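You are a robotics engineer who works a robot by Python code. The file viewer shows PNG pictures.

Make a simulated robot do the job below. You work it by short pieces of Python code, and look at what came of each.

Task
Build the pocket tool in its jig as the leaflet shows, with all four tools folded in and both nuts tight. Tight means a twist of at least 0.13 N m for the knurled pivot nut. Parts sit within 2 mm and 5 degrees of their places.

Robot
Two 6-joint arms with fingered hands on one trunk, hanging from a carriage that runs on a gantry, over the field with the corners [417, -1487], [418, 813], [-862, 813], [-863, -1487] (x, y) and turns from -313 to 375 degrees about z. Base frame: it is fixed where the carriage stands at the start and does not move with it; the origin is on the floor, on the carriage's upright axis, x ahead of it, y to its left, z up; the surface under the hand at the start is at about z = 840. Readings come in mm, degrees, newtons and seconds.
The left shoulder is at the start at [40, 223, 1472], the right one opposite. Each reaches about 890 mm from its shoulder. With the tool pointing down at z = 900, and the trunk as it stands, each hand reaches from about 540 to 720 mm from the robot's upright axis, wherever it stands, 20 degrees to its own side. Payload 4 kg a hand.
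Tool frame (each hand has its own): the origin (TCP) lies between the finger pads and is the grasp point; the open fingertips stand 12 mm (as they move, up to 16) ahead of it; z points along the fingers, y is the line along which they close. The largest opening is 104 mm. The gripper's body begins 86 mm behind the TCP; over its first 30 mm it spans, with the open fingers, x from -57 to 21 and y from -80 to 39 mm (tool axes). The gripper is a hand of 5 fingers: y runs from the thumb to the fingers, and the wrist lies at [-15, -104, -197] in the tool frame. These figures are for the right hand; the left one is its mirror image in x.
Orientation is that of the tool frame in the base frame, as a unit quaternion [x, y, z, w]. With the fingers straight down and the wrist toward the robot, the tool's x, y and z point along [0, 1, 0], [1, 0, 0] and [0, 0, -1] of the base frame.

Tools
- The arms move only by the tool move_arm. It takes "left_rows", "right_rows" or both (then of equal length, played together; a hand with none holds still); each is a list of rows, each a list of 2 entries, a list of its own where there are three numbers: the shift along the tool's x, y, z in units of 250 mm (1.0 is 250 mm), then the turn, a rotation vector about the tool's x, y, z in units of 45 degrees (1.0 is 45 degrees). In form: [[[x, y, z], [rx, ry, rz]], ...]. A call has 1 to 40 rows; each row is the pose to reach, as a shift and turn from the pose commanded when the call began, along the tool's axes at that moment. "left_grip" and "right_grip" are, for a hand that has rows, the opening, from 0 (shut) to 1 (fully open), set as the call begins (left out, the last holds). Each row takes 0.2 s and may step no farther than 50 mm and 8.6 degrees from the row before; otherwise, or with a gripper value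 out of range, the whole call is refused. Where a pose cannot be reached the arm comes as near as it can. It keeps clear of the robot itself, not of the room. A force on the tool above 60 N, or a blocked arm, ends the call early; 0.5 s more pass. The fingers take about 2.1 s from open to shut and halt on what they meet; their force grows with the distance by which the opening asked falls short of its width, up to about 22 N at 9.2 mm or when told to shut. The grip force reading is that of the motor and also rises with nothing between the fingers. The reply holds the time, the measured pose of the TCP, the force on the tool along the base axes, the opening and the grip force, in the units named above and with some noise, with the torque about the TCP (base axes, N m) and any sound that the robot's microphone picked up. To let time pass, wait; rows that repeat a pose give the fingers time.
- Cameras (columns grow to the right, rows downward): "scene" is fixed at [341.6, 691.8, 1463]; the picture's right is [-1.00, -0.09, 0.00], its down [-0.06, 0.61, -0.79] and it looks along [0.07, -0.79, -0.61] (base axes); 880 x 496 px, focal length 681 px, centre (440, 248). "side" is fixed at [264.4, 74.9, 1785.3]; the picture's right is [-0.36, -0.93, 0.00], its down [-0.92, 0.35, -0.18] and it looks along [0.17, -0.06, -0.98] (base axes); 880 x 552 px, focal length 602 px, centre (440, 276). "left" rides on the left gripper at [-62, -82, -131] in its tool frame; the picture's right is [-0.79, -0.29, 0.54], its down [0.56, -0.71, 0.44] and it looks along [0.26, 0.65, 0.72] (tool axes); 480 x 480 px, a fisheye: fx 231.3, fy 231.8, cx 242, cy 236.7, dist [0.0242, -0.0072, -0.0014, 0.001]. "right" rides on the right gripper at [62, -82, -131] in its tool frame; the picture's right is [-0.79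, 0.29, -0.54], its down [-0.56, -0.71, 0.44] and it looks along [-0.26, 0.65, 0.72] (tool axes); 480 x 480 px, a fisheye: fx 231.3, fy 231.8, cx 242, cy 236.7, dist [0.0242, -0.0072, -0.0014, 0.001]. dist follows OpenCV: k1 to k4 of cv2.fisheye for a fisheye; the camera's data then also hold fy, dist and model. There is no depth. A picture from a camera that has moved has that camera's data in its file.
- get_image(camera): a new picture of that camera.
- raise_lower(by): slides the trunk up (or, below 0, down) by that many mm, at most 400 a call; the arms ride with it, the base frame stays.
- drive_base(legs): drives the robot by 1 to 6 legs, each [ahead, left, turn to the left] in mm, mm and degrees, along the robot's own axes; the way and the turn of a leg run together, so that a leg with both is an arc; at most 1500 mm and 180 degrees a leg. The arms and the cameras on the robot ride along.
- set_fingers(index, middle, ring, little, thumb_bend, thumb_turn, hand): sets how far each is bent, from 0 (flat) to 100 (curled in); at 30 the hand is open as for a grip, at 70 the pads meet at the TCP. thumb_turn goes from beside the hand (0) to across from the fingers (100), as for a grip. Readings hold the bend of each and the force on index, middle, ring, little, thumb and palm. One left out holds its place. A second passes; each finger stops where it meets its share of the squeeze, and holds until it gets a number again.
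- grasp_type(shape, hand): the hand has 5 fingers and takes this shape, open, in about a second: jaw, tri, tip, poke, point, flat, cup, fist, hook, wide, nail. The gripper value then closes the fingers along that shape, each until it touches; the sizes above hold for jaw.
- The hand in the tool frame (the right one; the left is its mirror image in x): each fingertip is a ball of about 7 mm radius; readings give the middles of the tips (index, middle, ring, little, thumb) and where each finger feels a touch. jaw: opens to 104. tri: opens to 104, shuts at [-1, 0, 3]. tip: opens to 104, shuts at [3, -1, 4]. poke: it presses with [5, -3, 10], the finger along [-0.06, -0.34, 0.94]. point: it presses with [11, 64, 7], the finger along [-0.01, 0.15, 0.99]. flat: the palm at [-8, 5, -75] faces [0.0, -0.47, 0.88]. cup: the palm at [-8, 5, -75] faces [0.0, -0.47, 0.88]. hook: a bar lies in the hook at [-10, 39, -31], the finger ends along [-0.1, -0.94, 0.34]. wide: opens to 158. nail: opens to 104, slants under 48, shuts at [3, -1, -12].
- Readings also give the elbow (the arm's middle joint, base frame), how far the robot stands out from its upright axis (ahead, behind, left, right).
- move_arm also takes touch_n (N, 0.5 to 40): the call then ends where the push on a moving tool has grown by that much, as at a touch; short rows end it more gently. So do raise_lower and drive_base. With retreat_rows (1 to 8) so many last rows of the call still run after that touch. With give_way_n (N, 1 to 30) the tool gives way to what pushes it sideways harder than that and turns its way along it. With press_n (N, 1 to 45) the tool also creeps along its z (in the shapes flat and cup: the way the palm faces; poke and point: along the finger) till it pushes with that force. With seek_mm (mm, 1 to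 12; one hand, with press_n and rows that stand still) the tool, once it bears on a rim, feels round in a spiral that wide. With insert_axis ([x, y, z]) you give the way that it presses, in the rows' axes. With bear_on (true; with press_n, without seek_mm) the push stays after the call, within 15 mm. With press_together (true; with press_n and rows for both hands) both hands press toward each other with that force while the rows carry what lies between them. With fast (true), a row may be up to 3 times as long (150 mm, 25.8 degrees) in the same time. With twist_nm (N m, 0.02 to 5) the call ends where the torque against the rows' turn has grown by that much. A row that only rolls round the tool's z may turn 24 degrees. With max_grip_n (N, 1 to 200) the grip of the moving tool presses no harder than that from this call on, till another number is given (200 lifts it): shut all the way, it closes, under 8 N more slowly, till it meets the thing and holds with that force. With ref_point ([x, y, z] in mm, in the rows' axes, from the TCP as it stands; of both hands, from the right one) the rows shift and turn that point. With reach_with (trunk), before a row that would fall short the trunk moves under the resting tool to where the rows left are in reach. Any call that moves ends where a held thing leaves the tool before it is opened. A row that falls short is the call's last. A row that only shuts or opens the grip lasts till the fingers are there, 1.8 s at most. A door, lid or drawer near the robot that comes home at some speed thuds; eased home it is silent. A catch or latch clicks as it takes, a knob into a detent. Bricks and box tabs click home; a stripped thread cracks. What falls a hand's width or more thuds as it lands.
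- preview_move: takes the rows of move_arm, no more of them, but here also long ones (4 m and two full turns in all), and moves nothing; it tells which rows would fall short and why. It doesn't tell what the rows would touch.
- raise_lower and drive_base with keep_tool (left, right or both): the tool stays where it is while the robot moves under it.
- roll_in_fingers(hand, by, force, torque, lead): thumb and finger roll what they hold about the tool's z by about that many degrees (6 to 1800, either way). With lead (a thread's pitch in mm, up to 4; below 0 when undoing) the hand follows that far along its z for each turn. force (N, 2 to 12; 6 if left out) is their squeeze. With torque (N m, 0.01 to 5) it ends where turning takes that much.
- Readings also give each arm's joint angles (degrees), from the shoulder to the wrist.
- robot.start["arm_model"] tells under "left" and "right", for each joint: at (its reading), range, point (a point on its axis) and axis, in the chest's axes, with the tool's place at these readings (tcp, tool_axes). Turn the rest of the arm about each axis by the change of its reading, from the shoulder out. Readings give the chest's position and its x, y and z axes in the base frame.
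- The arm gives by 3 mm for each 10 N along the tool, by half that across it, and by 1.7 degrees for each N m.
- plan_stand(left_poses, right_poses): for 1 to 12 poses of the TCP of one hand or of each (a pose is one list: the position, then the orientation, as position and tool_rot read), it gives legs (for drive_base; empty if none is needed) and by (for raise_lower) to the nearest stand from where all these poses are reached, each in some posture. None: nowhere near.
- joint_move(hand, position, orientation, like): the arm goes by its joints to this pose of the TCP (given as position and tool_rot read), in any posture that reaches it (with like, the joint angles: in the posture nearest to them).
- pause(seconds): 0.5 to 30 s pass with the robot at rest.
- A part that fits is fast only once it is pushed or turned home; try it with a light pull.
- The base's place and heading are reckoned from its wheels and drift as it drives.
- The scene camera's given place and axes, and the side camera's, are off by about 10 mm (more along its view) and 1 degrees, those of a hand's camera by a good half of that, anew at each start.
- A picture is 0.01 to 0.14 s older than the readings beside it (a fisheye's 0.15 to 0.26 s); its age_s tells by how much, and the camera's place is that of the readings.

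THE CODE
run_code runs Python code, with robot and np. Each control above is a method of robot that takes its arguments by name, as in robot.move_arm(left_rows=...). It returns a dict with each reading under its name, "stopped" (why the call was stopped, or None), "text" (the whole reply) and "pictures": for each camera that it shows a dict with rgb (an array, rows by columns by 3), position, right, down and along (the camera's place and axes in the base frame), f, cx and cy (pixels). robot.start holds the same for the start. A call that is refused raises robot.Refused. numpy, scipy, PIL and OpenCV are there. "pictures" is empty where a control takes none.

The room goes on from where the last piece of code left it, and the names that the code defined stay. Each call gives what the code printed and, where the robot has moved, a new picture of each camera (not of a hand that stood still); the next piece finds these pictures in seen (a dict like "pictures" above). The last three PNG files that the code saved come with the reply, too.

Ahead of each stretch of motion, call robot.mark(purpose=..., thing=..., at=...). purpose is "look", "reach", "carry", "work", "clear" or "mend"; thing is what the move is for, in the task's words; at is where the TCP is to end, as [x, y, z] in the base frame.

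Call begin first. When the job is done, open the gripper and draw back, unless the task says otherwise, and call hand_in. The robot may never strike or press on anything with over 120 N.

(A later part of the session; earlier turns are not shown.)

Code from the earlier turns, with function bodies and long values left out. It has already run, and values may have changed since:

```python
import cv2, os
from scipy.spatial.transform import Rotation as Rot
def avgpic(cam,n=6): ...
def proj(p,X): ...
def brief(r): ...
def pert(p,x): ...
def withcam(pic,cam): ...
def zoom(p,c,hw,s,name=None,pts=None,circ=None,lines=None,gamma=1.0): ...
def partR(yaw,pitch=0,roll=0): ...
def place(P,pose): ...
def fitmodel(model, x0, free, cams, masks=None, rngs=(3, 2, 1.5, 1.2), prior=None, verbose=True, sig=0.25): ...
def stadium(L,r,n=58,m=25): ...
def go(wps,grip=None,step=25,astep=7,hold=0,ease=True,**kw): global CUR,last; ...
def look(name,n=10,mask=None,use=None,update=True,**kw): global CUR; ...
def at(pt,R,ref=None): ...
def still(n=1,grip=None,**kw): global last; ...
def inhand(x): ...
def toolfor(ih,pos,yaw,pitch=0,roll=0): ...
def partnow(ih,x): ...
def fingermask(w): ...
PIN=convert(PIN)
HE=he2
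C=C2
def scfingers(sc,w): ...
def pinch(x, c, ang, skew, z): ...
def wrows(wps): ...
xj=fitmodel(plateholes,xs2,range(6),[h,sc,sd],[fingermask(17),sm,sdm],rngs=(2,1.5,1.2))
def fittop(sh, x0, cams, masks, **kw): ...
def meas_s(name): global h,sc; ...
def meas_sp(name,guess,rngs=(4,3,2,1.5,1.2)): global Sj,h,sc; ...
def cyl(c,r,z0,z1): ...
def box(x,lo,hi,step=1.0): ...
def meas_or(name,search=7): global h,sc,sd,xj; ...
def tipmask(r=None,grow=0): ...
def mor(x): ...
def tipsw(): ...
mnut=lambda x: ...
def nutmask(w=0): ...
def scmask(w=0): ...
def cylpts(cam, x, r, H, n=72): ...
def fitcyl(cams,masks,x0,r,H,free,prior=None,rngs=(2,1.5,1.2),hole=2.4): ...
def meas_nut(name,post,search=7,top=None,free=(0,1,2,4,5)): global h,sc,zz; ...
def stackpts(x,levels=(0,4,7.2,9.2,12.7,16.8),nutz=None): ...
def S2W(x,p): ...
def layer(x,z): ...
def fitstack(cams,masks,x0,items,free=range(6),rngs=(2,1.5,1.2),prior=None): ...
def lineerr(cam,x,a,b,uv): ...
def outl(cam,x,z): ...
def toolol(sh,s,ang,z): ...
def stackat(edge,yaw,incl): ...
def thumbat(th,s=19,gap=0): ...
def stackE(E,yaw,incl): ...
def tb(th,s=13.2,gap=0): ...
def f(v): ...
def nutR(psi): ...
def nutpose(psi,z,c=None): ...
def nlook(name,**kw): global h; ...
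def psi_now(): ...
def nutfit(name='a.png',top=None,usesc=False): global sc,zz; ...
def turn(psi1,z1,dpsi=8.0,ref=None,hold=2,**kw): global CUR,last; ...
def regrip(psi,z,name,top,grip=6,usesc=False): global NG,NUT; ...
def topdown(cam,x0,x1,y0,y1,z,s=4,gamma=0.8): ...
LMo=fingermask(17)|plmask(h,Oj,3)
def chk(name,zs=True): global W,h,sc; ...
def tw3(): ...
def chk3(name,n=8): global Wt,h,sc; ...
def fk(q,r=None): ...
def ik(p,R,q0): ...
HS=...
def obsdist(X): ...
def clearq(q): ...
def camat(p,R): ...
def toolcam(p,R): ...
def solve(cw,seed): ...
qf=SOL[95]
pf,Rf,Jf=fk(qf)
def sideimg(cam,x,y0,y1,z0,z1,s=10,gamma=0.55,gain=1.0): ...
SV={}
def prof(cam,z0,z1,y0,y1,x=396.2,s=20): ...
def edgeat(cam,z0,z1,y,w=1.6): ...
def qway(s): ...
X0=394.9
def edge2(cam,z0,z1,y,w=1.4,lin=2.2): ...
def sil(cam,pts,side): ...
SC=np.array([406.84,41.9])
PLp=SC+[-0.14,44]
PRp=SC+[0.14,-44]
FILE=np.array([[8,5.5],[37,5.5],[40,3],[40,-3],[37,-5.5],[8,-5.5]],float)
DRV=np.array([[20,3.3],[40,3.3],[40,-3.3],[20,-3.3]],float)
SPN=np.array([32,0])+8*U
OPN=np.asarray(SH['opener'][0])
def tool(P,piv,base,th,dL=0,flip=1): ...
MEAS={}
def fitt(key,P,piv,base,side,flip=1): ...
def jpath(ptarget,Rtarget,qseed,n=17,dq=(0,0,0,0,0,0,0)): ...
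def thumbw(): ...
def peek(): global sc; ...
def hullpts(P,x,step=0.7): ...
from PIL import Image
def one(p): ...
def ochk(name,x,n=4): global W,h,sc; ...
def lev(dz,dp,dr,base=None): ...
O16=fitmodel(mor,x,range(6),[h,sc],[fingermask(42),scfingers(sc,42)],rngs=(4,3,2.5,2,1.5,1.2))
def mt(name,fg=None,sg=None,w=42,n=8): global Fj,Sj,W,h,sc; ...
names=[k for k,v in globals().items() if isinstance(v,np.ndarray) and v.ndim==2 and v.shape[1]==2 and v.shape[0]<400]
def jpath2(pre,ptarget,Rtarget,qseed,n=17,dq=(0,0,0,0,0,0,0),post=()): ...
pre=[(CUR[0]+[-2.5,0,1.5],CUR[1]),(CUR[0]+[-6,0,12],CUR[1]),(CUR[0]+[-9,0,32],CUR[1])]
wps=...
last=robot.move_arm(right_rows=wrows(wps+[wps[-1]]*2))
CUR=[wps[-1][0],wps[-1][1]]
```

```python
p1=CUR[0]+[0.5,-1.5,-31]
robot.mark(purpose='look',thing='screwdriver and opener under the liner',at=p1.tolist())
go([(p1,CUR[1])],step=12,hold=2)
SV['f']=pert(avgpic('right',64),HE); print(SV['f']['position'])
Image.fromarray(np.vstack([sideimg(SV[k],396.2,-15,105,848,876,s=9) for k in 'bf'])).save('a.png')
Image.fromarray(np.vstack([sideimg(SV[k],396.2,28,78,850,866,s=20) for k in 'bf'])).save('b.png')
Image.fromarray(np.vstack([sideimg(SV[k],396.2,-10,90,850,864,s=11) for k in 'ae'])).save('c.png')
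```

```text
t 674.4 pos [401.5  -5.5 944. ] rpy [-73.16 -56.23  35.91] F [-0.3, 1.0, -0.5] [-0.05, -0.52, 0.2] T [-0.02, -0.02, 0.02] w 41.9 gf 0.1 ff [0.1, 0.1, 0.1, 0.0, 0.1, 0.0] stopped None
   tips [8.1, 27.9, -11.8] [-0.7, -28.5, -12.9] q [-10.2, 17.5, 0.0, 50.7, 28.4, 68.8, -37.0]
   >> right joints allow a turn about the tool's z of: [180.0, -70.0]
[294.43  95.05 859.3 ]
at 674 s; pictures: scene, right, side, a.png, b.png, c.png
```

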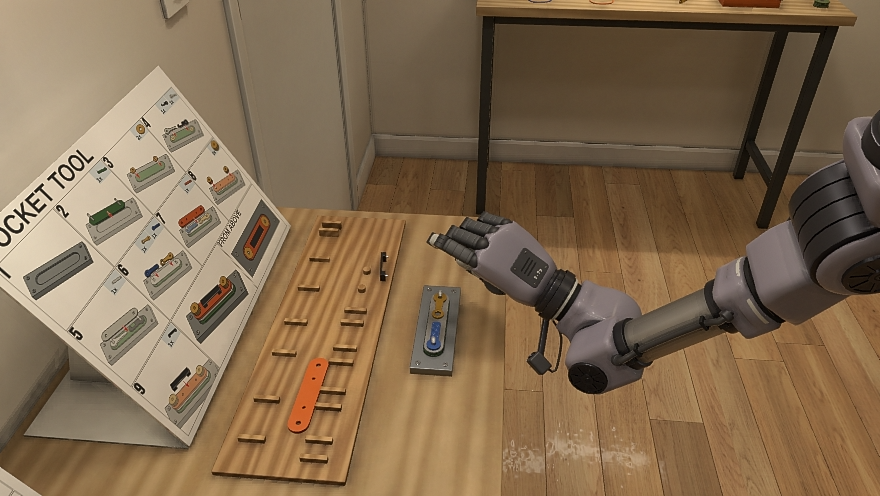

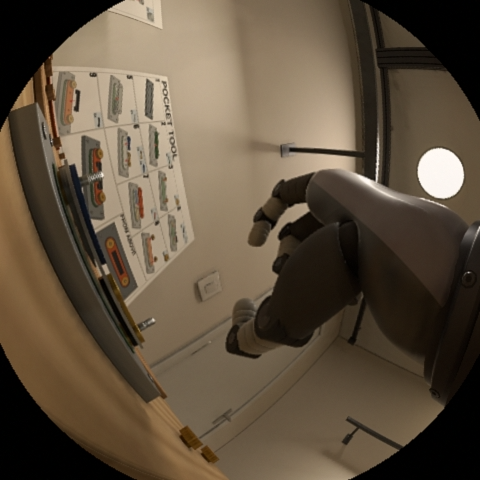

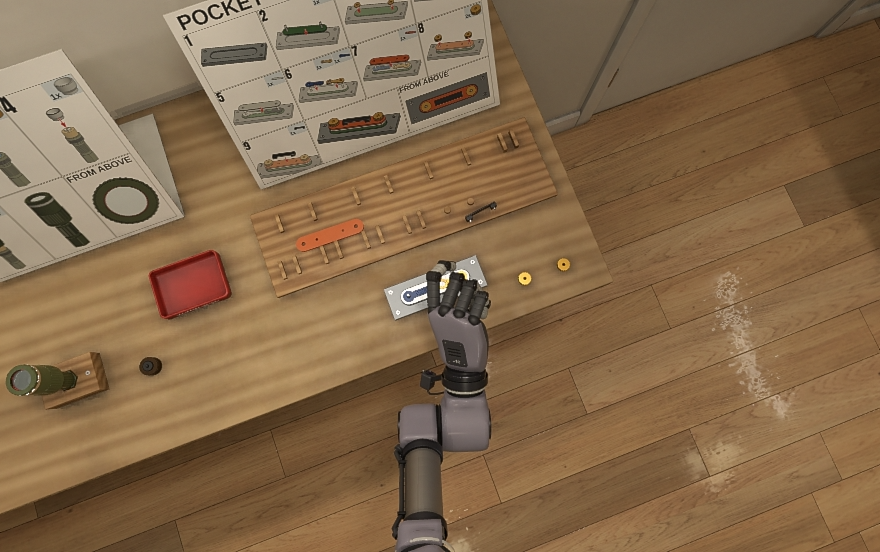

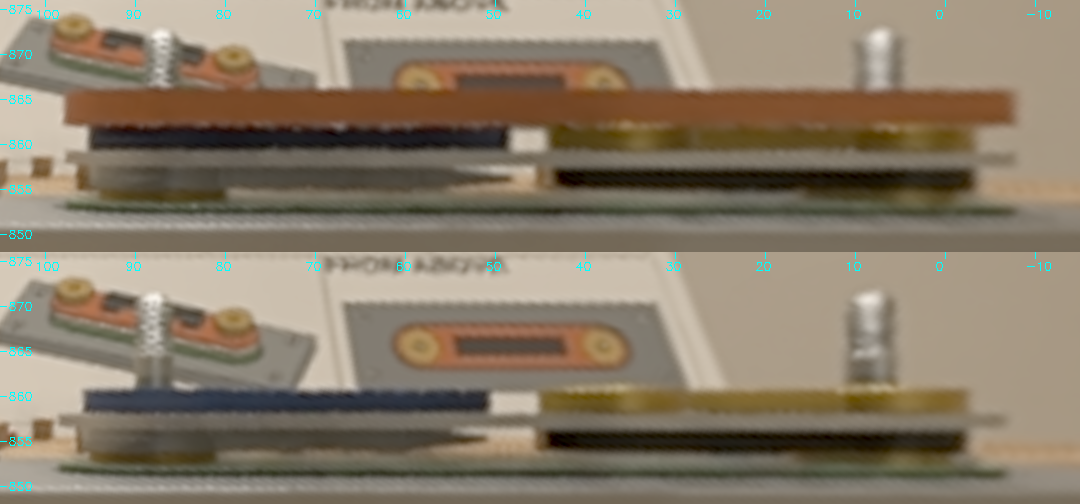

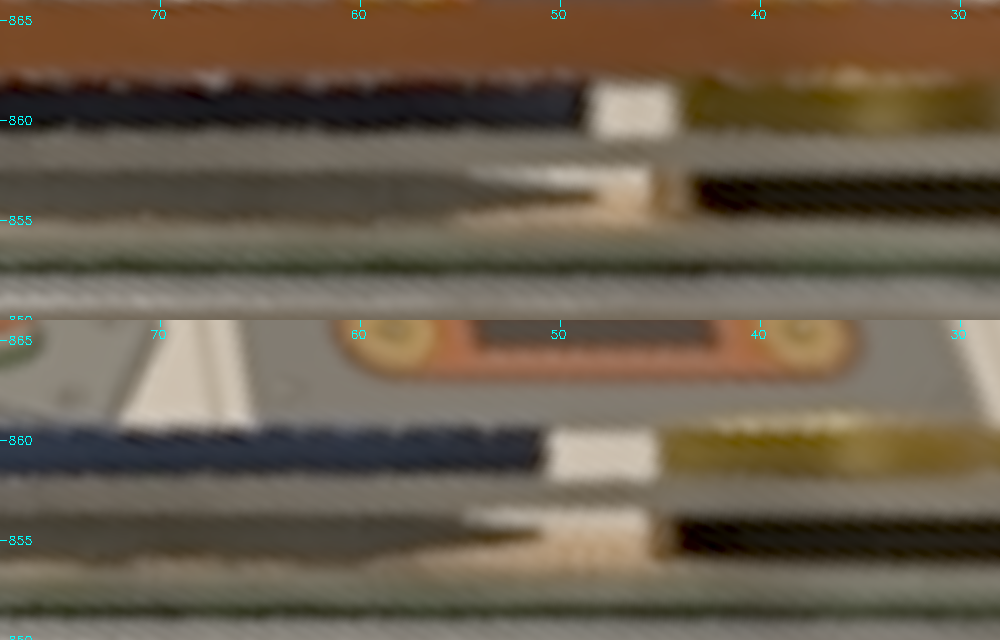

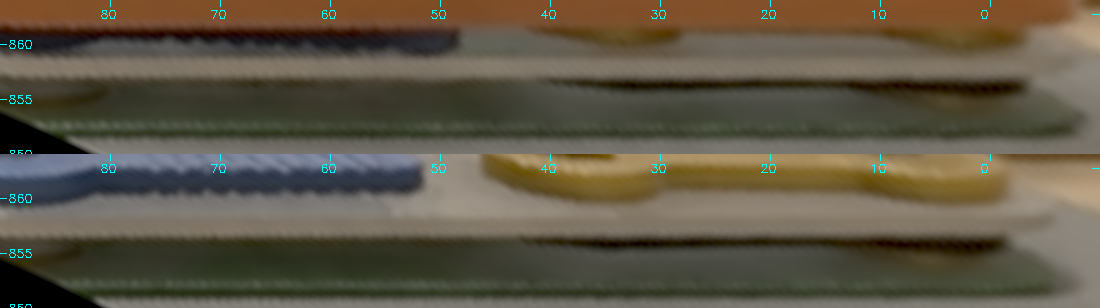

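```python
def band(cam,z0,z1,y0,y1):
    ys,P=prof(cam,z0,z1,y0,y1,x=X0); return ys,(np.clip(P,0,255)/255)**2.2
# vertical offsets of the two views from the liner/green edges
def vprof(cam,y0,y1):
    zs=np.arange(849,866,0.05); ys=np.linspace(y0,y1,21); Yg,Zg=np.meshgrid(ys,zs)
    U=proj(cam,np.c_[np.full(Yg.size,X0),Yg.ravel(),Zg.ravel()]).reshape(*Yg.shape,2).astype(np.float32)
    return zs,cv2.remap(cam['f32'].astype(np.float32),U[...,0],U[...,1],cv2.INTER_CUBIC).mean(1).mean(1)
res={}
for k in 'bf':
    zs,v=vprof(SV[k],25,40); m=(zs>853.5)&(zs<858); zo=zs[m][np.argmin(cv2.GaussianBlur(v[m][:,None],(1,21),0).ravel())]
    cam=SV[k]; r={}
    r['zo']=zo
    r['fT']=edge2(cam,zo+3.9,zo+4.9,48.3 if k=='b' else 50.3)
    r['sT']=edge2(cam,zo+3.9,zo+4.9,44.7 if k=='b' else 45.6)
    r['oT']=edge2(cam,zo-0.5,zo+0.5,43.8 if k=='b' else 44.8,w=0.9)
    r['lL']=edge2(cam,zo+1.7,zo+2.4,97.6 if k=='b' else 98.4)
    r['lR']=edge2(cam,zo+1.8,zo+2.5,-6.5 if k=='b' else -5.6)
    r['fB']=edge2(cam,zo+3.9,zo+4.9,95 if k=='b' else 95.8)
    r['sB']=edge2(cam,zo+3.9,zo+4.9,-2.2 if k=='b' else -1.6)
    r['dB']=edge2(cam,zo-0.5,zo+0.5,95 if k=='b' else 95.8,w=1.0)
    r['oB']=edge2(cam,zo-0.5,zo+0.5,-2.2 if k=='b' else -1.4)
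    res[k]=r; print(k,r)
    ys,P=band(cam,zo-0.25,zo+0.25,46,58); print('  mid',[(round(y,1),round(float(p),2)) for y,p in zip(ys[::10],P.mean(1)[::10])])
    ys,P=band(cam,zo-1.0,zo+1.0,46,60); print('  all',[(round(y,1),round(float(p),2)) for y,p in zip(ys[::20],P.mean(1)[::20])])
print(FILE,DRV,PLp,PRp)
for key,P,piv,base,side,fl in [('fT',FILE,PLp,-89.8,-1,1),('dT',DRV,PLp,-89.8,-1,1),('sT',SPN,PRp,90.2,1,1),('oT',OPN,PRp,90.2,1,1)]: fitt(key,P,piv,base,side,fl)
```

```text
b {'zo': np.float64(856.5999999999931), 'fT': 48.69, 'sT': 45.17, 'oT': 44.38, 'lL': 97.62, 'lR': -6.65, 'fB': 95.31, 'sB': -2.32, 'dB': 94.45, 'oB': -2.53}
  mid [(np.float64(46.0), 0.05), (np.float64(46.5), 0.19), (np.float64(47.0), 0.23), (np.float64(47.5), 0.22), (np.float64(48.0), 0.21), (np.float64(48.5), 0.15), (np.float64(49.0), 0.08), (np.float64(49.5), 0.05), (np.float64(50.0), 0.05), (np.float64(50.5), 0.04), (np.float64(51.0), 0.03), (np.float64(51.5), 0.02), (np.float64(52.0), 0.02), (np.float64(52.5), 0.01), (np.float64(53.0), 0.01), (np.float64(53.5), 0.01), (np.float64(54.0), 0.01), (np.float64(54.5), 0.01), (np.float64(55.0), 0.01), (np.float64(55.5), 0.01), (np.float64(56.0), 0.01), (np.float64(56.5), 0.01), (np.float64(57.0), 0.01), (np.float64(57.5), 0.01)]
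  all [(np.float64(46.0), 0.05), (np.float64(47.0), 0.2), (np.float64(48.0), 0.19), (np.float64(49.0), 0.1), (np.float64(50.0), 0.08), (np.float64(51.0), 0.06), (np.float64(52.0), 0.04), (np.float64(53.0), 0.03), (np.float64(54.0), 0.02), (np.float64(55.0), 0.01), (np.float64(56.0), 0.01), (np.float64(57.0), 0.01), (np.float64(58.0), 0.01), (np.float64(59.0), 0.01)]
f {'zo': np.float64(855.4999999999941), 'fT': 51.01, 'sT': 45.97, 'oT': 45.34, 'lL': 98.18, 'lR': -5.55, 'fB': 95.86, 'sB': -1.49, 'dB': 96.75, 'oB': -1.57}
  mid [(np.float64(46.0), 0.04), (np.float64(46.5), 0.15), (np.float64(47.0), 0.22), (np.float64(47.5), 0.23), (np.float64(48.0), 0.23), (np.float64(48.5), 0.22), (np.float64(49.0), 0.23), (np.float64(49.5), 0.21), (np.float64(50.0), 0.21), (np.float64(50.5), 0.21), (np.float64(51.0), 0.18), (np.float64(51.5), 0.09), (np.float64(52.0), 0.03), (np.float64(52.5), 0.02), (np.float64(53.0), 0.02), (np.float64(53.5), 0.01), (np.float64(54.0), 0.01), (np.float64(54.5), 0.01), (np.float64(55.0), 0.01), (np.float64(55.5), 0.0), (np.float64(56.0), 0.0), (np.float64(56.5), 0.0), (np.float64(57.0), 0.0), (np.float64(57.5), 0.0)]
  all [(np.float64(46.0), 0.03), (np.float64(47.0), 0.2), (np.float64(48.0), 0.19), (np.float64(49.0), 0.19), (np.float64(50.0), 0.18), (np.float64(51.0), 0.17), (np.float64(52.0), 0.08), (np.float64(53.0), 0.06), (np.float64(54.0), 0.04), (np.float64(55.0), 0.02), (np.float64(56.0), 0.01), (np.float64(57.0), 0.01), (np.float64(58.0), 0.01), (np.float64(59.0), 0.01)]
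[[ 8.   5.5]
 [37.   5.5]
 [40.   3. ]
 [40.  -3. ]
 [37.  -5.5]
 [ 8.  -5.5]] [[20.   3.3]
 [40.   3.3]
 [40.  -3.3]
 [20.  -3.3]] [406.7  85.9] [406.98  -2.1 ]
fT angle -7.6 dL -0.02 tip dx -5.3 [ 0.06 -0.11  0.05]
dT angle -6.8 dL 0.02 tip dx -4.8 [ 0.16 -0.29  0.12]
sT angle -0.7 dL -0.19 tip dx 0.5 [ 0.09 -0.19  0.1 ]
oT angle -0.6 dL 0.19 tip dx 0.4 [-0.01  0.01 -0.01]
at 674 s; pictures: none, as the robot has not moved
```

```python
OP=O16.copy(); OP[2]=851.1; OP[4]=OP[5]=0
pt,Rt=pinch(OP,(-21,0.8),-90,9.5,-2.8); pose=at(pt,Rt); print(pt,pose[0])
hov=(pose[0]+[0,0,9],Rt); hi=(pose[0]+[0,0,40],Rt)
pre=[(CUR[0]+[0,0,8],CUR[1]),(CUR[0]+[0,0,26],CUR[1])]
for dq in [(0,0,0,0,0,0,0),(-8,2,0,18,8,0,-8),(-4,1,0,10,4,0,-4)]:
    wps=jpath2(pre,hi[0],Rt,[0,20,0,72,15,-40,15],n=17,dq=dq,post=[(pose[0]+[0,0,27],Rt),(pose[0]+[0,0,15],Rt),hov])
    print(np.round([w[0] for w in wps[::3]]).tolist())
```

```text
[545.89 149.86 848.3 ] [547.03 144.16 844.39]
qa [-16.05  19.41   0.    63.55  32.89  62.79 -41.56] qb [  7.13  11.56   0.    76.02   5.66 -46.69  10.35] e 0.0 clear [29, 30, 27, 23, 20, 13, 5, -1, -5, -8, -10, -10, -9, -6, -1, 5, 9] steps [28.72  6.03]
[[403.0, -7.0, 950.0], [442.0, 15.0, 947.0], [496.0, 54.0, 914.0], [531.0, 90.0, 890.0], [549.0, 117.0, 876.0], [553.0, 135.0, 875.0], [547.0, 144.0, 884.0], [547.0, 144.0, 853.0]]
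qa [-16.05  19.41   0.    63.55  32.89  62.79 -41.56] qb [  7.13  11.56   0.    76.02   5.66 -46.69  10.35] e 0.0 clear [36, 46, 59, 65, 72, 76, 78, 74, 69, 61, 52, 42, 32, 23, 15, 10, 9] steps [26.14  7.45]
[[403.0, -7.0, 950.0], [440.0, 18.0, 970.0], [492.0, 69.0, 974.0], [526.0, 115.0, 967.0], [546.0, 141.0, 941.0], [552.0, 147.0, 905.0], [547.0, 144.0, 884.0], [547.0, 144.0, 853.0]]
qa [-16.05  19.41   0.    63.55  32.89  62.79 -41.56] qb [  7.13  11.56   0.    76.02   5.66 -46.69  10.35] e 0.0 clear [33, 39, 47, 49, 51, 52, 48, 44, 38, 33, 27, 21, 16, 11, 9, 8, 9] steps [27.21  6.46]
[[403.0, -7.0, 950.0], [442.0, 17.0, 960.0], [498.0, 63.0, 950.0], [534.0, 103.0, 935.0], [553.0, 129.0, 914.0], [555.0, 141.0, 893.0], [547.0, 144.0, 884.0], [547.0, 144.0, 853.0]]
at 674 s; pictures: none, as the robot has not moved
```

```python
robot.mark(purpose='reach',thing='orange scale',at=pose[0].tolist())
last=robot.move_arm(right_rows=wrows(wps+[wps[-1]]*2),right_grip=31/104); brief(last); CUR=[wps[-1][0],wps[-1][1]]
h=look('p1',10,LMo); sc=withcam(avgpic('scene',12),C['scene'])
Oq=fitmodel(mor,OP,range(4),[h,sc],[fingermask(31),scfingers(sc,31)],rngs=(3,2.5,2,1.5,1.2)); Rp=partR(*Oq[3:6])
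print('PIN local',Rp.T@(CUR[0]+CUR[1]@PIN-Oq[:3])); W=tipsw(); print('tips local',[(Rp.T@(w-Oq[:3])) for w in W])
zoom(h,(215,265),(100,70),5,'a.png',gamma=0.7,lines=[place(mor(Oq)[0],Oq)],circ=[(W[0],7),(W[1],7.5)])
zoom(sc,tuple(proj(sc,Oq[:3])),(55,55),8,'b.png',gamma=0.7,lines=[place(mor(Oq)[0],Oq)],circ=[(W[0],7),(W[1],7.5)])
```

```text
t 679.3 pos [546.9 144.2 854.8] rpy [  0.32   0.03 -10.96] F [-0.6, -0.4, -0.1] [0.33, 0.2, 0.03] T [0.02, -0.02, 0.03] w 32.0 gf 0.1 ff [0.0, 0.0, 0.0, 0.0, 0.0, 0.1] stopped None
   tips [7.8, 22.2, -11.8] [1.7, -23.3, -12.8] q [9.1, 10.6, 0.0, 67.8, 5.3, -40.6, 9.4]
   >> right joints allow a turn about the tool's z of: [100.0, -70.0]
loc d [-0.52 -0.64 -0.47 -0.12  0.13 -0.15] sd [0.25 0.25 0.19] n 391 med 0.18 tool [547.02 144.07 854.99] [  0.4   -0.08 -10.98]
   seen - expected [-0.02 -0.08  1.6 ] [ 0.38 -0.15 -0.19]
fit [547.25 170.94 851.25  88.87   0.     0.    88.14  11.96] sd [0.06 0.06 0.12 0.06] [(206, 0.24), (230, 0.12)]
PIN local [-21.21   0.96   7.69]
tips local [array([-23.23, -24.46,  15.63]), array([-21.46,  21.42,  16.53])]
at 679 s; pictures: scene, right, side, a.png, b.png
```

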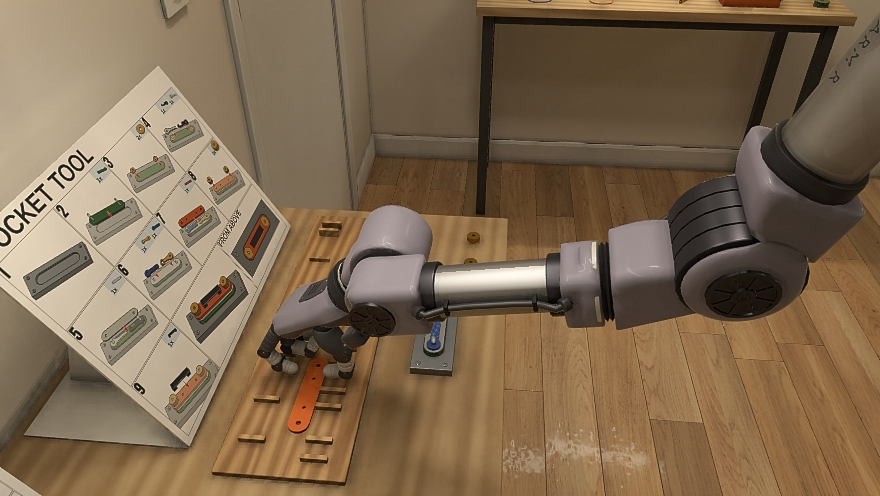

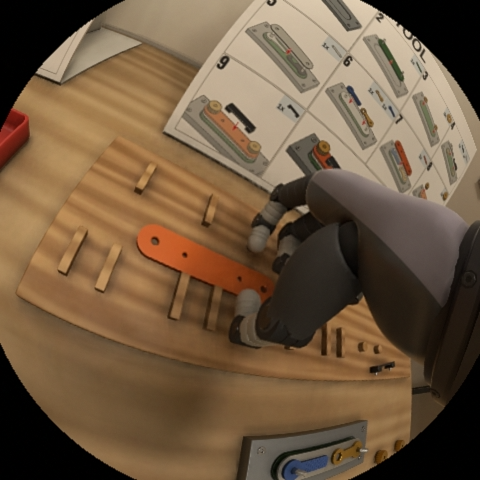

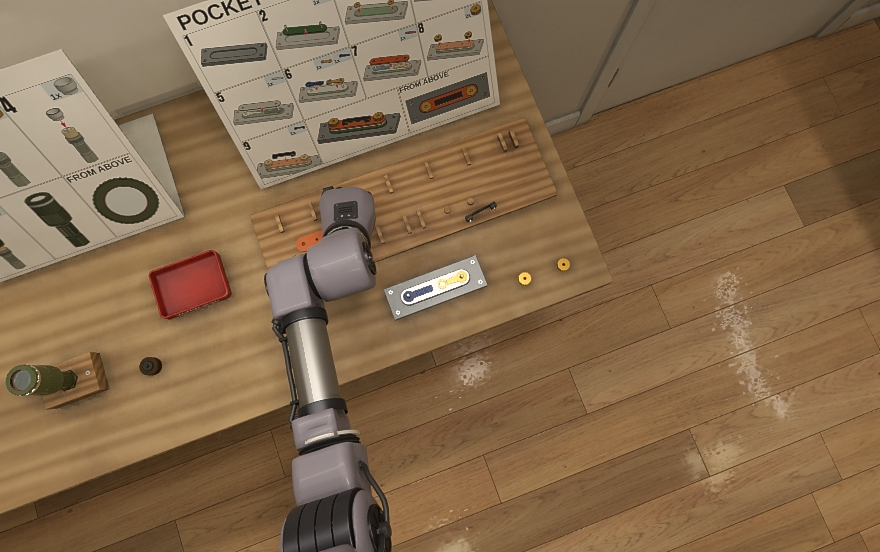

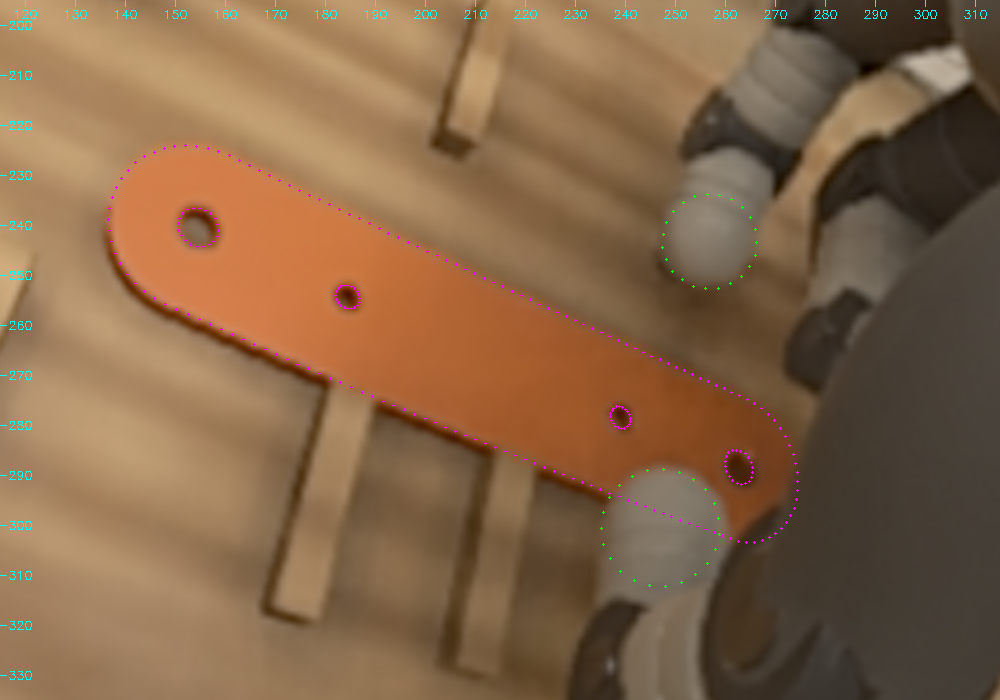

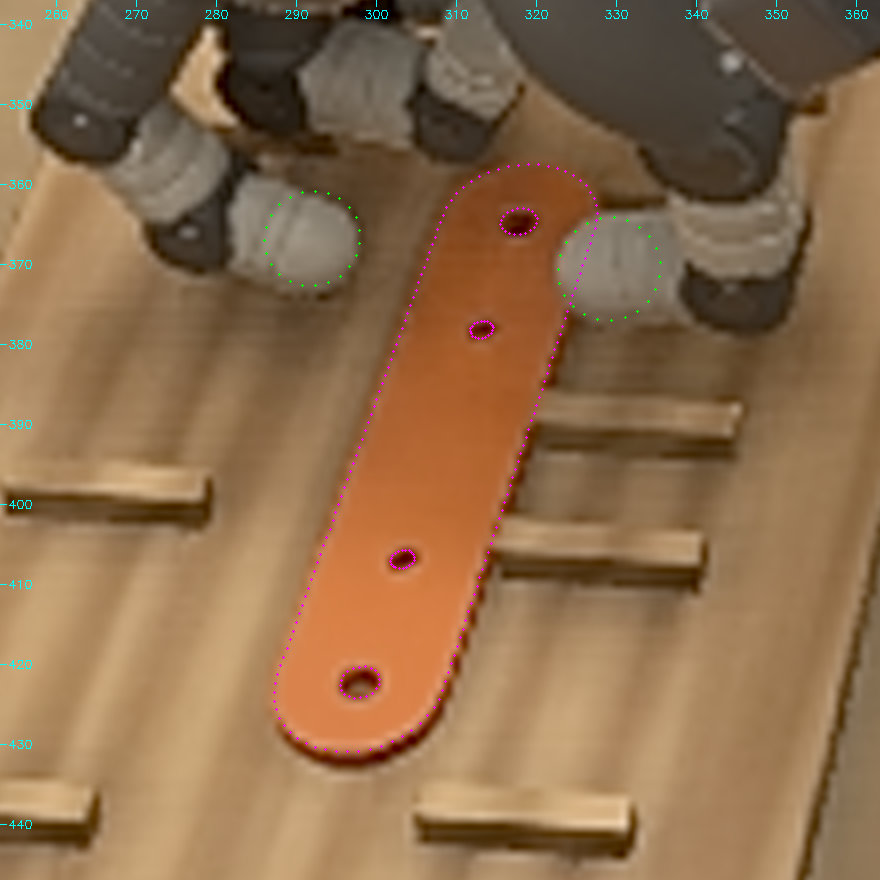

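```python
pt,Rt=pinch(Oq,(-21,2.0),-90,9.5,-3.2); pose=at(pt,Rt)
go([pose],step=4,hold=2,touch_n=2.0)
h=look('p2',10,LMo); sc=withcam(avgpic('scene',12),C['scene'])
Oq2=fitmodel(mor,Oq,range(4),[h,sc],[fingermask(31),scfingers(sc,31)],rngs=(2.5,2,1.5,1.2)); Rp=partR(*Oq2[3:6])
print('PIN local',Rp.T@(CUR[0]+CUR[1]@PIN-Oq2[:3])); W=tipsw(); print('tips local',[(Rp.T@(w-Oq2[:3])) for w in W])
```

```text
t 680.7 pos [545.4 144.3 844.1] rpy [ -0.32  -0.03 -10.55] F [-0.1, -0.9, 1.1] [-0.01, 0.19, 0.37] T [-0.01, 0.02, 0.0] w 32.0 gf 0.0 ff [0.1, 0.0, 0.0, 0.1, 0.1, 0.0] stopped None
   tips [7.8, 22.2, -11.8] [1.7, -23.3, -12.8] q [9.4, 10.3, 0.0, 65.4, 4.9, -38.4, 8.7]
   >> right joints allow a turn about the tool's z of: [90.0, -70.0]
loc d [ 1.35  0.27  1.43 -0.05  0.15 -0.07] sd [0.24 0.23 0.17] n 352 med 0.13 tool [544.93 144.29 844.15] [ -0.19  -0.03 -10.5 ]
   seen - expected [-1.07  0.    0.01] [-0.19  0.01  0.13]
fit [547.19 171.14 851.41  88.84   0.     0.    88.14  11.96] sd [0.06 0.06 0.11 0.06] [(187, 0.25), (220, 0.13)]
PIN local [-21.21   3.01  -3.37]
tips local [array([-22.93, -22.44,   4.52]), array([-21.55,  23.45,   5.52])]
at 681 s; pictures: scene, right, side
```

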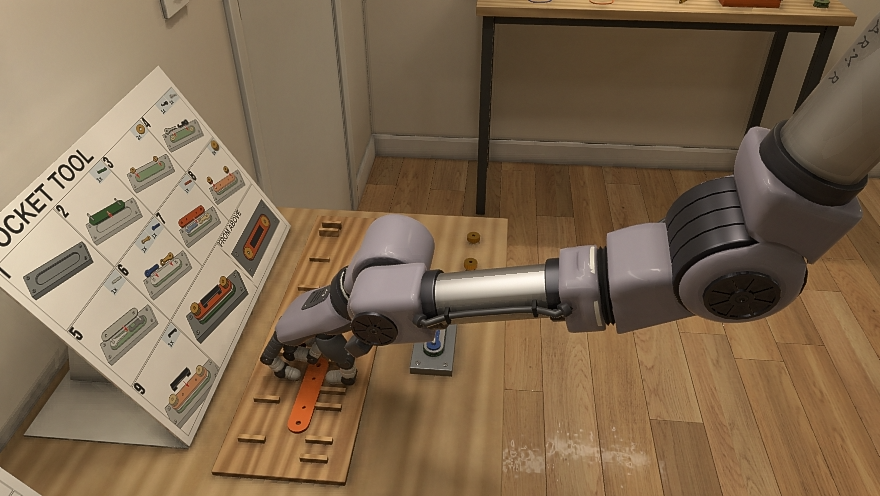

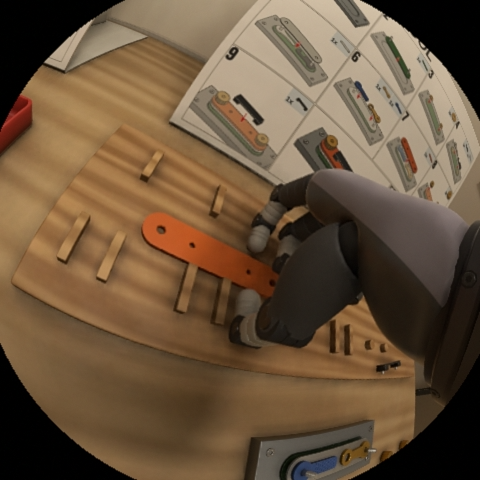

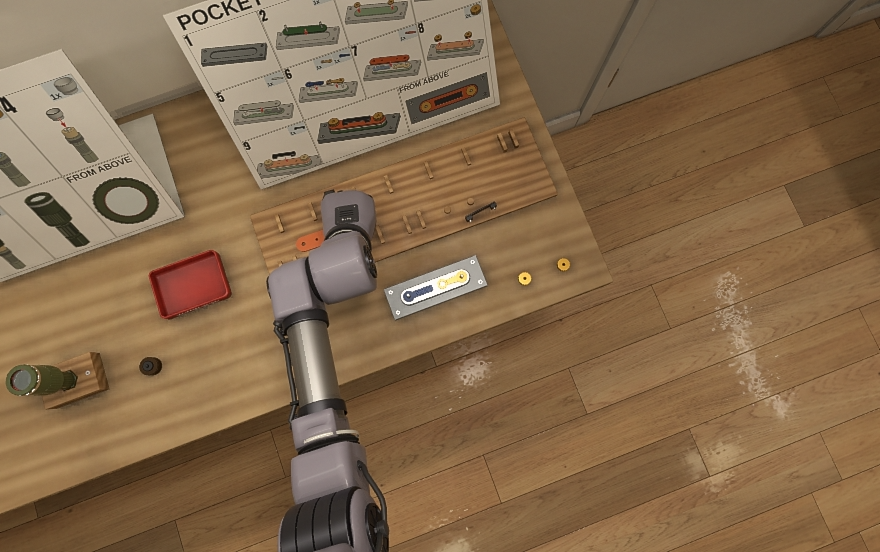

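```python
still(5,grip=0.0,max_grip_n=7)
h=look('p3',6,LMo); sc=withcam(avgpic('scene',6),C['scene'])
Oq3=fitmodel(mor,Oq2,range(6),[h,sc],[fingermask(17),scfingers(sc,17)],rngs=(3,2.5,2,1.5,1.2)); Rp=partR(*Oq3[3:6])
print('PIN local',Rp.T@(CUR[0]+CUR[1]@PIN-Oq3[:3])); W=tipsw(); print('tips local',[(Rp.T@(w-Oq3[:3])) for w in W])
zoom(h,(215,265),(100,70),5,'a.png',gamma=0.7,lines=[place(mor(Oq3)[0],Oq3)],circ=[(W[0],7),(W[1],7.5)])
```

```text
t 682.8 pos [545.7 145.5 845.2] rpy [ -0.32  -0.03 -10.55] F [2.3, 0.6, 1.1] [0.96, 0.03, 0.6] T [0.01, 0.02, -0.05] w 17.9 gf 6.8 ff [7.5, 0.0, 0.0, 0.0, 5.4, 0.0] stopped None
   tips [6.3, 14.9, -11.6] [1.3, -18.2, -13.5] q [9.5, 10.3, 0.0, 65.5, 4.9, -38.5, 8.7]
   >> right joints allow a turn about the tool's z of: [90.0, -70.0]
   touch [[4.1, 11.2, -6.1], None, None, None, [-1.1, -12.3, -6.6]]
loc d [-0.68 -0.5   0.59  0.01  0.09 -0.13] sd [0.24 0.23 0.16] n 360 med 0.13 tool [545.89 144.25 844.84] [ -0.16   0.03 -10.53]
   seen - expected [ 0.96 -0.04  0.69] [ 0.04  0.06 -0.03]
fit [546.86 171.03 851.14  88.03  -0.24  -1.38  88.14  11.96] sd [0.06 0.06 0.12 0.09 0.14 0.32] [(166, 0.16), (198, 0.12)]
PIN local [-21.13   1.48  -2.46]
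tips local [array([-22.93, -16.74,   4.77]), array([-22.95,  16.68,   7.51])]
at 683 s; pictures: scene, right, side, a.png
```

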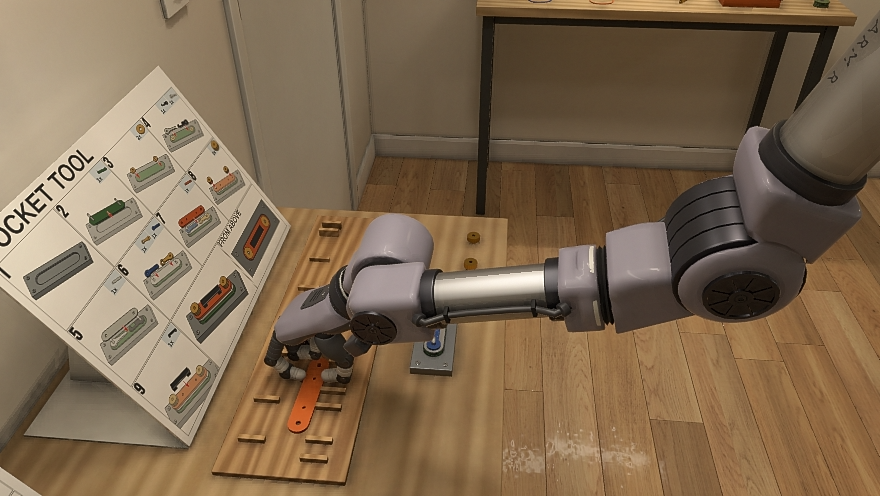

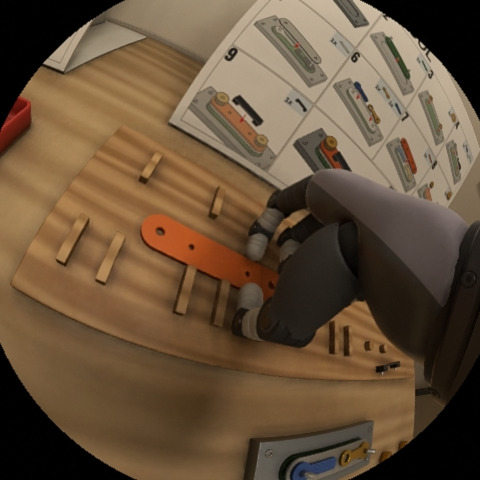

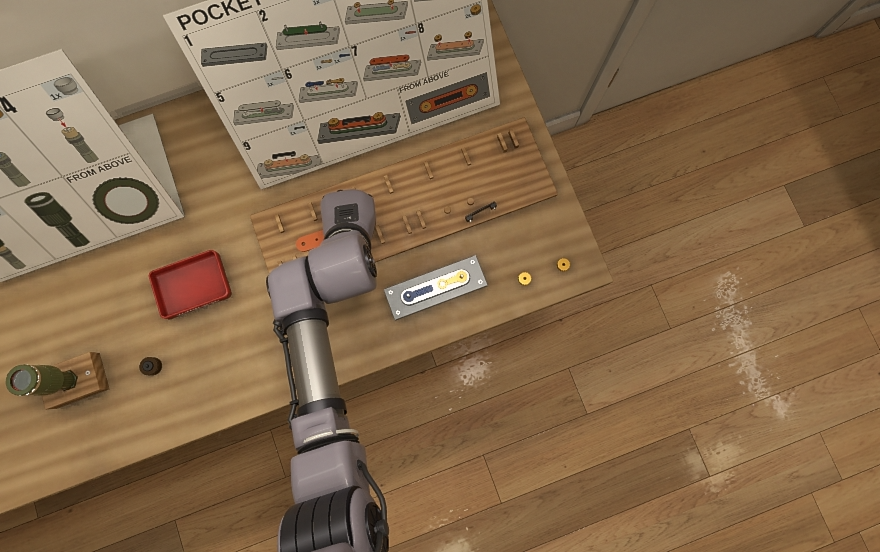

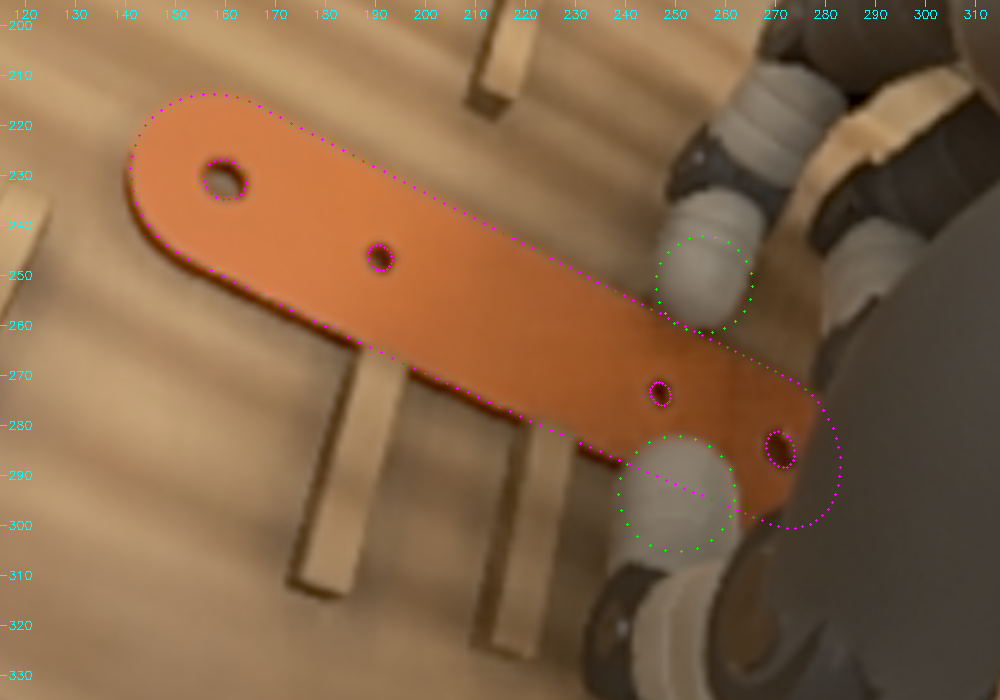

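```python
sd=withcam(avgpic('side',16),C['side']); sc=withcam(avgpic('scene',16),C['scene'])
PLn=np.array([407.4,86.7,872.5]); PRn=np.array([407.7,-1.3,872.5])
def ring(c,r=2.45,z=None): 
    a=np.linspace(0,2*np.pi,16,endpoint=False); return np.c_[c[0]+r*np.cos(a),c[1]+r*np.sin(a),np.full(16,c[2] if z is None else z)]
ims=[]
for cam in [C['n1'],C['n2'],C['n3'],sc,sd]:
    u=proj(cam,PLn-[0,0,4]); ims.append(np.array(zoom(cam,tuple(np.round(u)),(11,11),12,gamma=0.8,lines=[ring(PLn,1.9),ring(PLn,2.45,860.7)],pts=[PLn])))
top=np.hstack([i[:264,:264] for i in ims]); ims=[]
for cam in [C['o15'],C['p1'],C['p3'],sc,sd]:
    u=proj(cam,PRn-[0,0,4]); ims.append(np.array(zoom(cam,tuple(np.round(u)),(11,11),12,gamma=0.8,lines=[ring(PRn,1.9),ring(PRn,2.45,860.7)],pts=[PRn])))
Image.fromarray(np.vstack([top,np.hstack([i[:264,:264] for i in ims])])).save('a.png')
Lg=np.array([407.55,42.7,857.3,90.2,0,0,88.0,12.0])
for cams,ms in [([sc,sd],None),([C['n3']],[fingermask(42)]),([C['n1']],[fingermask(42)]),([C['n2']],[fingermask(42)])]:
    fitmodel(lambda x:stadium(x[6],x[7]),Lg,[0,1,3],cams,ms,rngs=(1.5,1.2,1.0))
```

```text
fit [407.78  42.55 857.3   90.1    0.     0.    88.    12.  ] sd [0.05 0.12 0.09] [(120, 0.23), (162, 0.16)]
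fit [407.96  42.84 857.3   90.27   0.     0.    88.    12.  ] sd [0.05 0.08 0.1 ] [(99, 0.23)]
fit [407.52  42.69 857.3   89.83   0.     0.    88.    12.  ] sd [0.09 0.1  0.16] [(74, 0.18)]
fit [407.14  42.59 857.3   89.37   0.     0.    88.    12.  ] sd [0.1  0.1  0.18] [(84, 0.23)]
at 683 s; pictures: a.png
```

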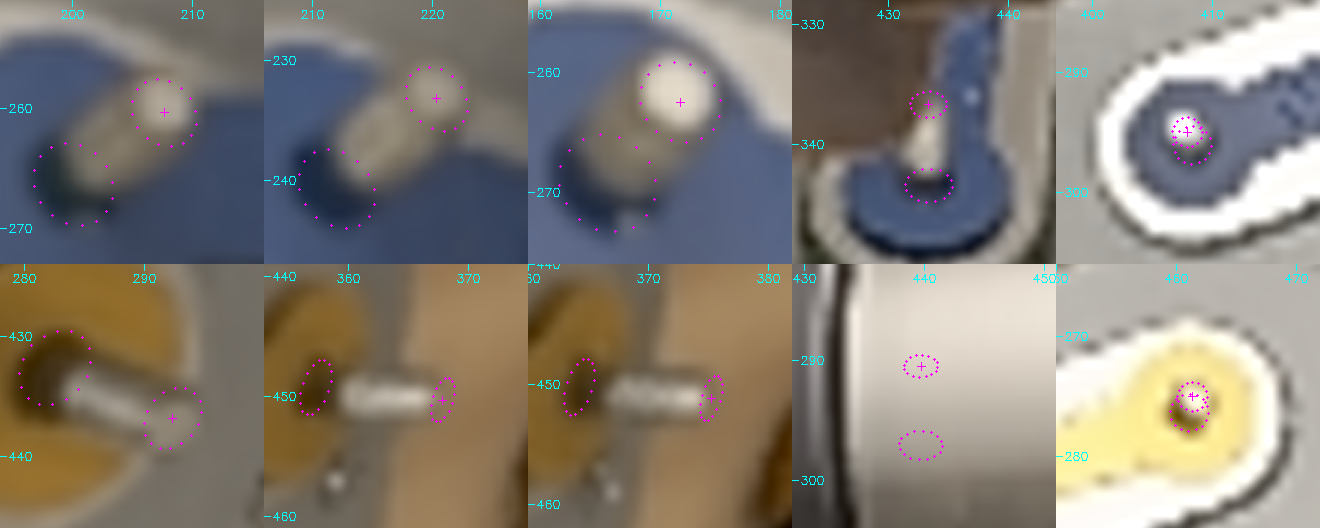

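```python
PL=np.array([407.7,86.8,872.5]); PR=np.array([407.9,-1.2,872.5]); PC=(PL+PR)/2
IH=inhand(Oq3); ORh=Oq3.copy()
w1=(CUR[0]+[1.0,0,4],CUR[1]); w2=(CUR[0]+[1.0,0,16],CUR[1])
w4=toolfor(IH,[PC[0],PC[1],881.5],90.13,0.5,0)
w3=toolfor(IH,[490,118,888],89,0.5,0); w35=toolfor(IH,[420,54,888],90,0.5,0)
robot.mark(purpose='carry',thing='orange scale',at=w4[0].tolist())
go([w1,w2],step=6,ease=False)
go([w3,w35,w4],step=20,hold=2)
def mo(name,n=12):
    global h,sc,sd,xj,W
    h=look(name,n,LMo); sc=withcam(avgpic('scene',n),C['scene']); sd=withcam(avgpic('side',n),C['side'])
    x=partnow(IH,ORh); print('expected',x)
    xj=fitmodel(mor,x,range(6),[h,sc],[fingermask(17),scfingers(sc,17)],rngs=(3,2.5,2,1.5,1.2))
    print('holes',place(np.array([[-44,0],[44,0]]),xj)); Rp=partR(*xj[3:6]); W=tipsw(); print('tips local',[(Rp.T@(w-xj[:3])) for w in W])
    zoom(h,(215,262),(80,55),6,'a.png',gamma=0.7,lines=[place(mor(xj)[0],xj)],pts=[PL,PR])
    zoom(sc,(437,315),(30,42),11,'b.png',gamma=0.7,lines=[place(mor(xj)[0],xj)],pts=[PL,PR])
    zoom(sd,(420,290),(30,22),16,'c.png',gamma=1,lines=[place(mor(xj)[0],xj)],pts=[PL,PR])
mo('p4')
```

```text
t 684.0 pos [546.6 145.3 860. ] rpy [ -0.32  -0.03 -10.55] F [0.3, -0.1, -0.8]  T [-0.06, 0.0, 0.0] w 17.6 gf 6.6 ff [6.1, 0.1, 0.0, 0.0, 6.1, 0.0] stopped None
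   tips [7.1, 14.2, -12.2] [-0.3, -17.6, -13.2] q [8.7, 10.7, 0.0, 69.4, 5.0, -41.7, 9.1]
   >> right joints allow a turn about the tool's z of: [100.0, -70.0]
t 686.7 pos [407.9  16.5 874.2] rpy [ 0.29  1.56 -8.51] F [-0.2, -0.6, 0.3] [-0.35, -0.1, -0.26] T [0.02, 0.02, 0.02] w 17.6 gf 6.8 ff [6.2, 0.0, 0.0, 0.0, 6.1, 0.0] stopped None
   tips [7.1, 14.2, -12.2] [-0.3, -17.6, -13.2] q [-14.5, 34.4, 0.0, 85.5, 30.7, -36.4, 8.1]
   >> right joints allow a turn about the tool's z of: [160.0, -90.0]
loc d [ 0.92  0.26  0.56  0.02 -0.05  0.01] sd [0.37 0.29 0.32] n 368 med 0.11 tool [407.98  15.52 874.17] [ 0.3   1.63 -8.51]
   seen - expected [ 0.33 -0.56 -0.69] [-0.04  0.13 -0.08]
expected [408.18  42.24 880.79  90.05   0.46   0.13  88.14  11.96]
fit [407.22  42.78 878.98  90.    -5.61   0.6   88.14  11.96] sd [0.06 0.07 0.11 0.09 0.15 0.34] [(169, 0.17), (194, 0.25)]
holes [[407.22  -1.01 883.28]
 [407.22  86.57 874.68]]
tips local [array([-23.18, -17.12,   4.92]), array([-25.97,  15.4 ,   6.18])]
at 687 s; pictures: scene, right, side, a.png, b.png, c.png
```

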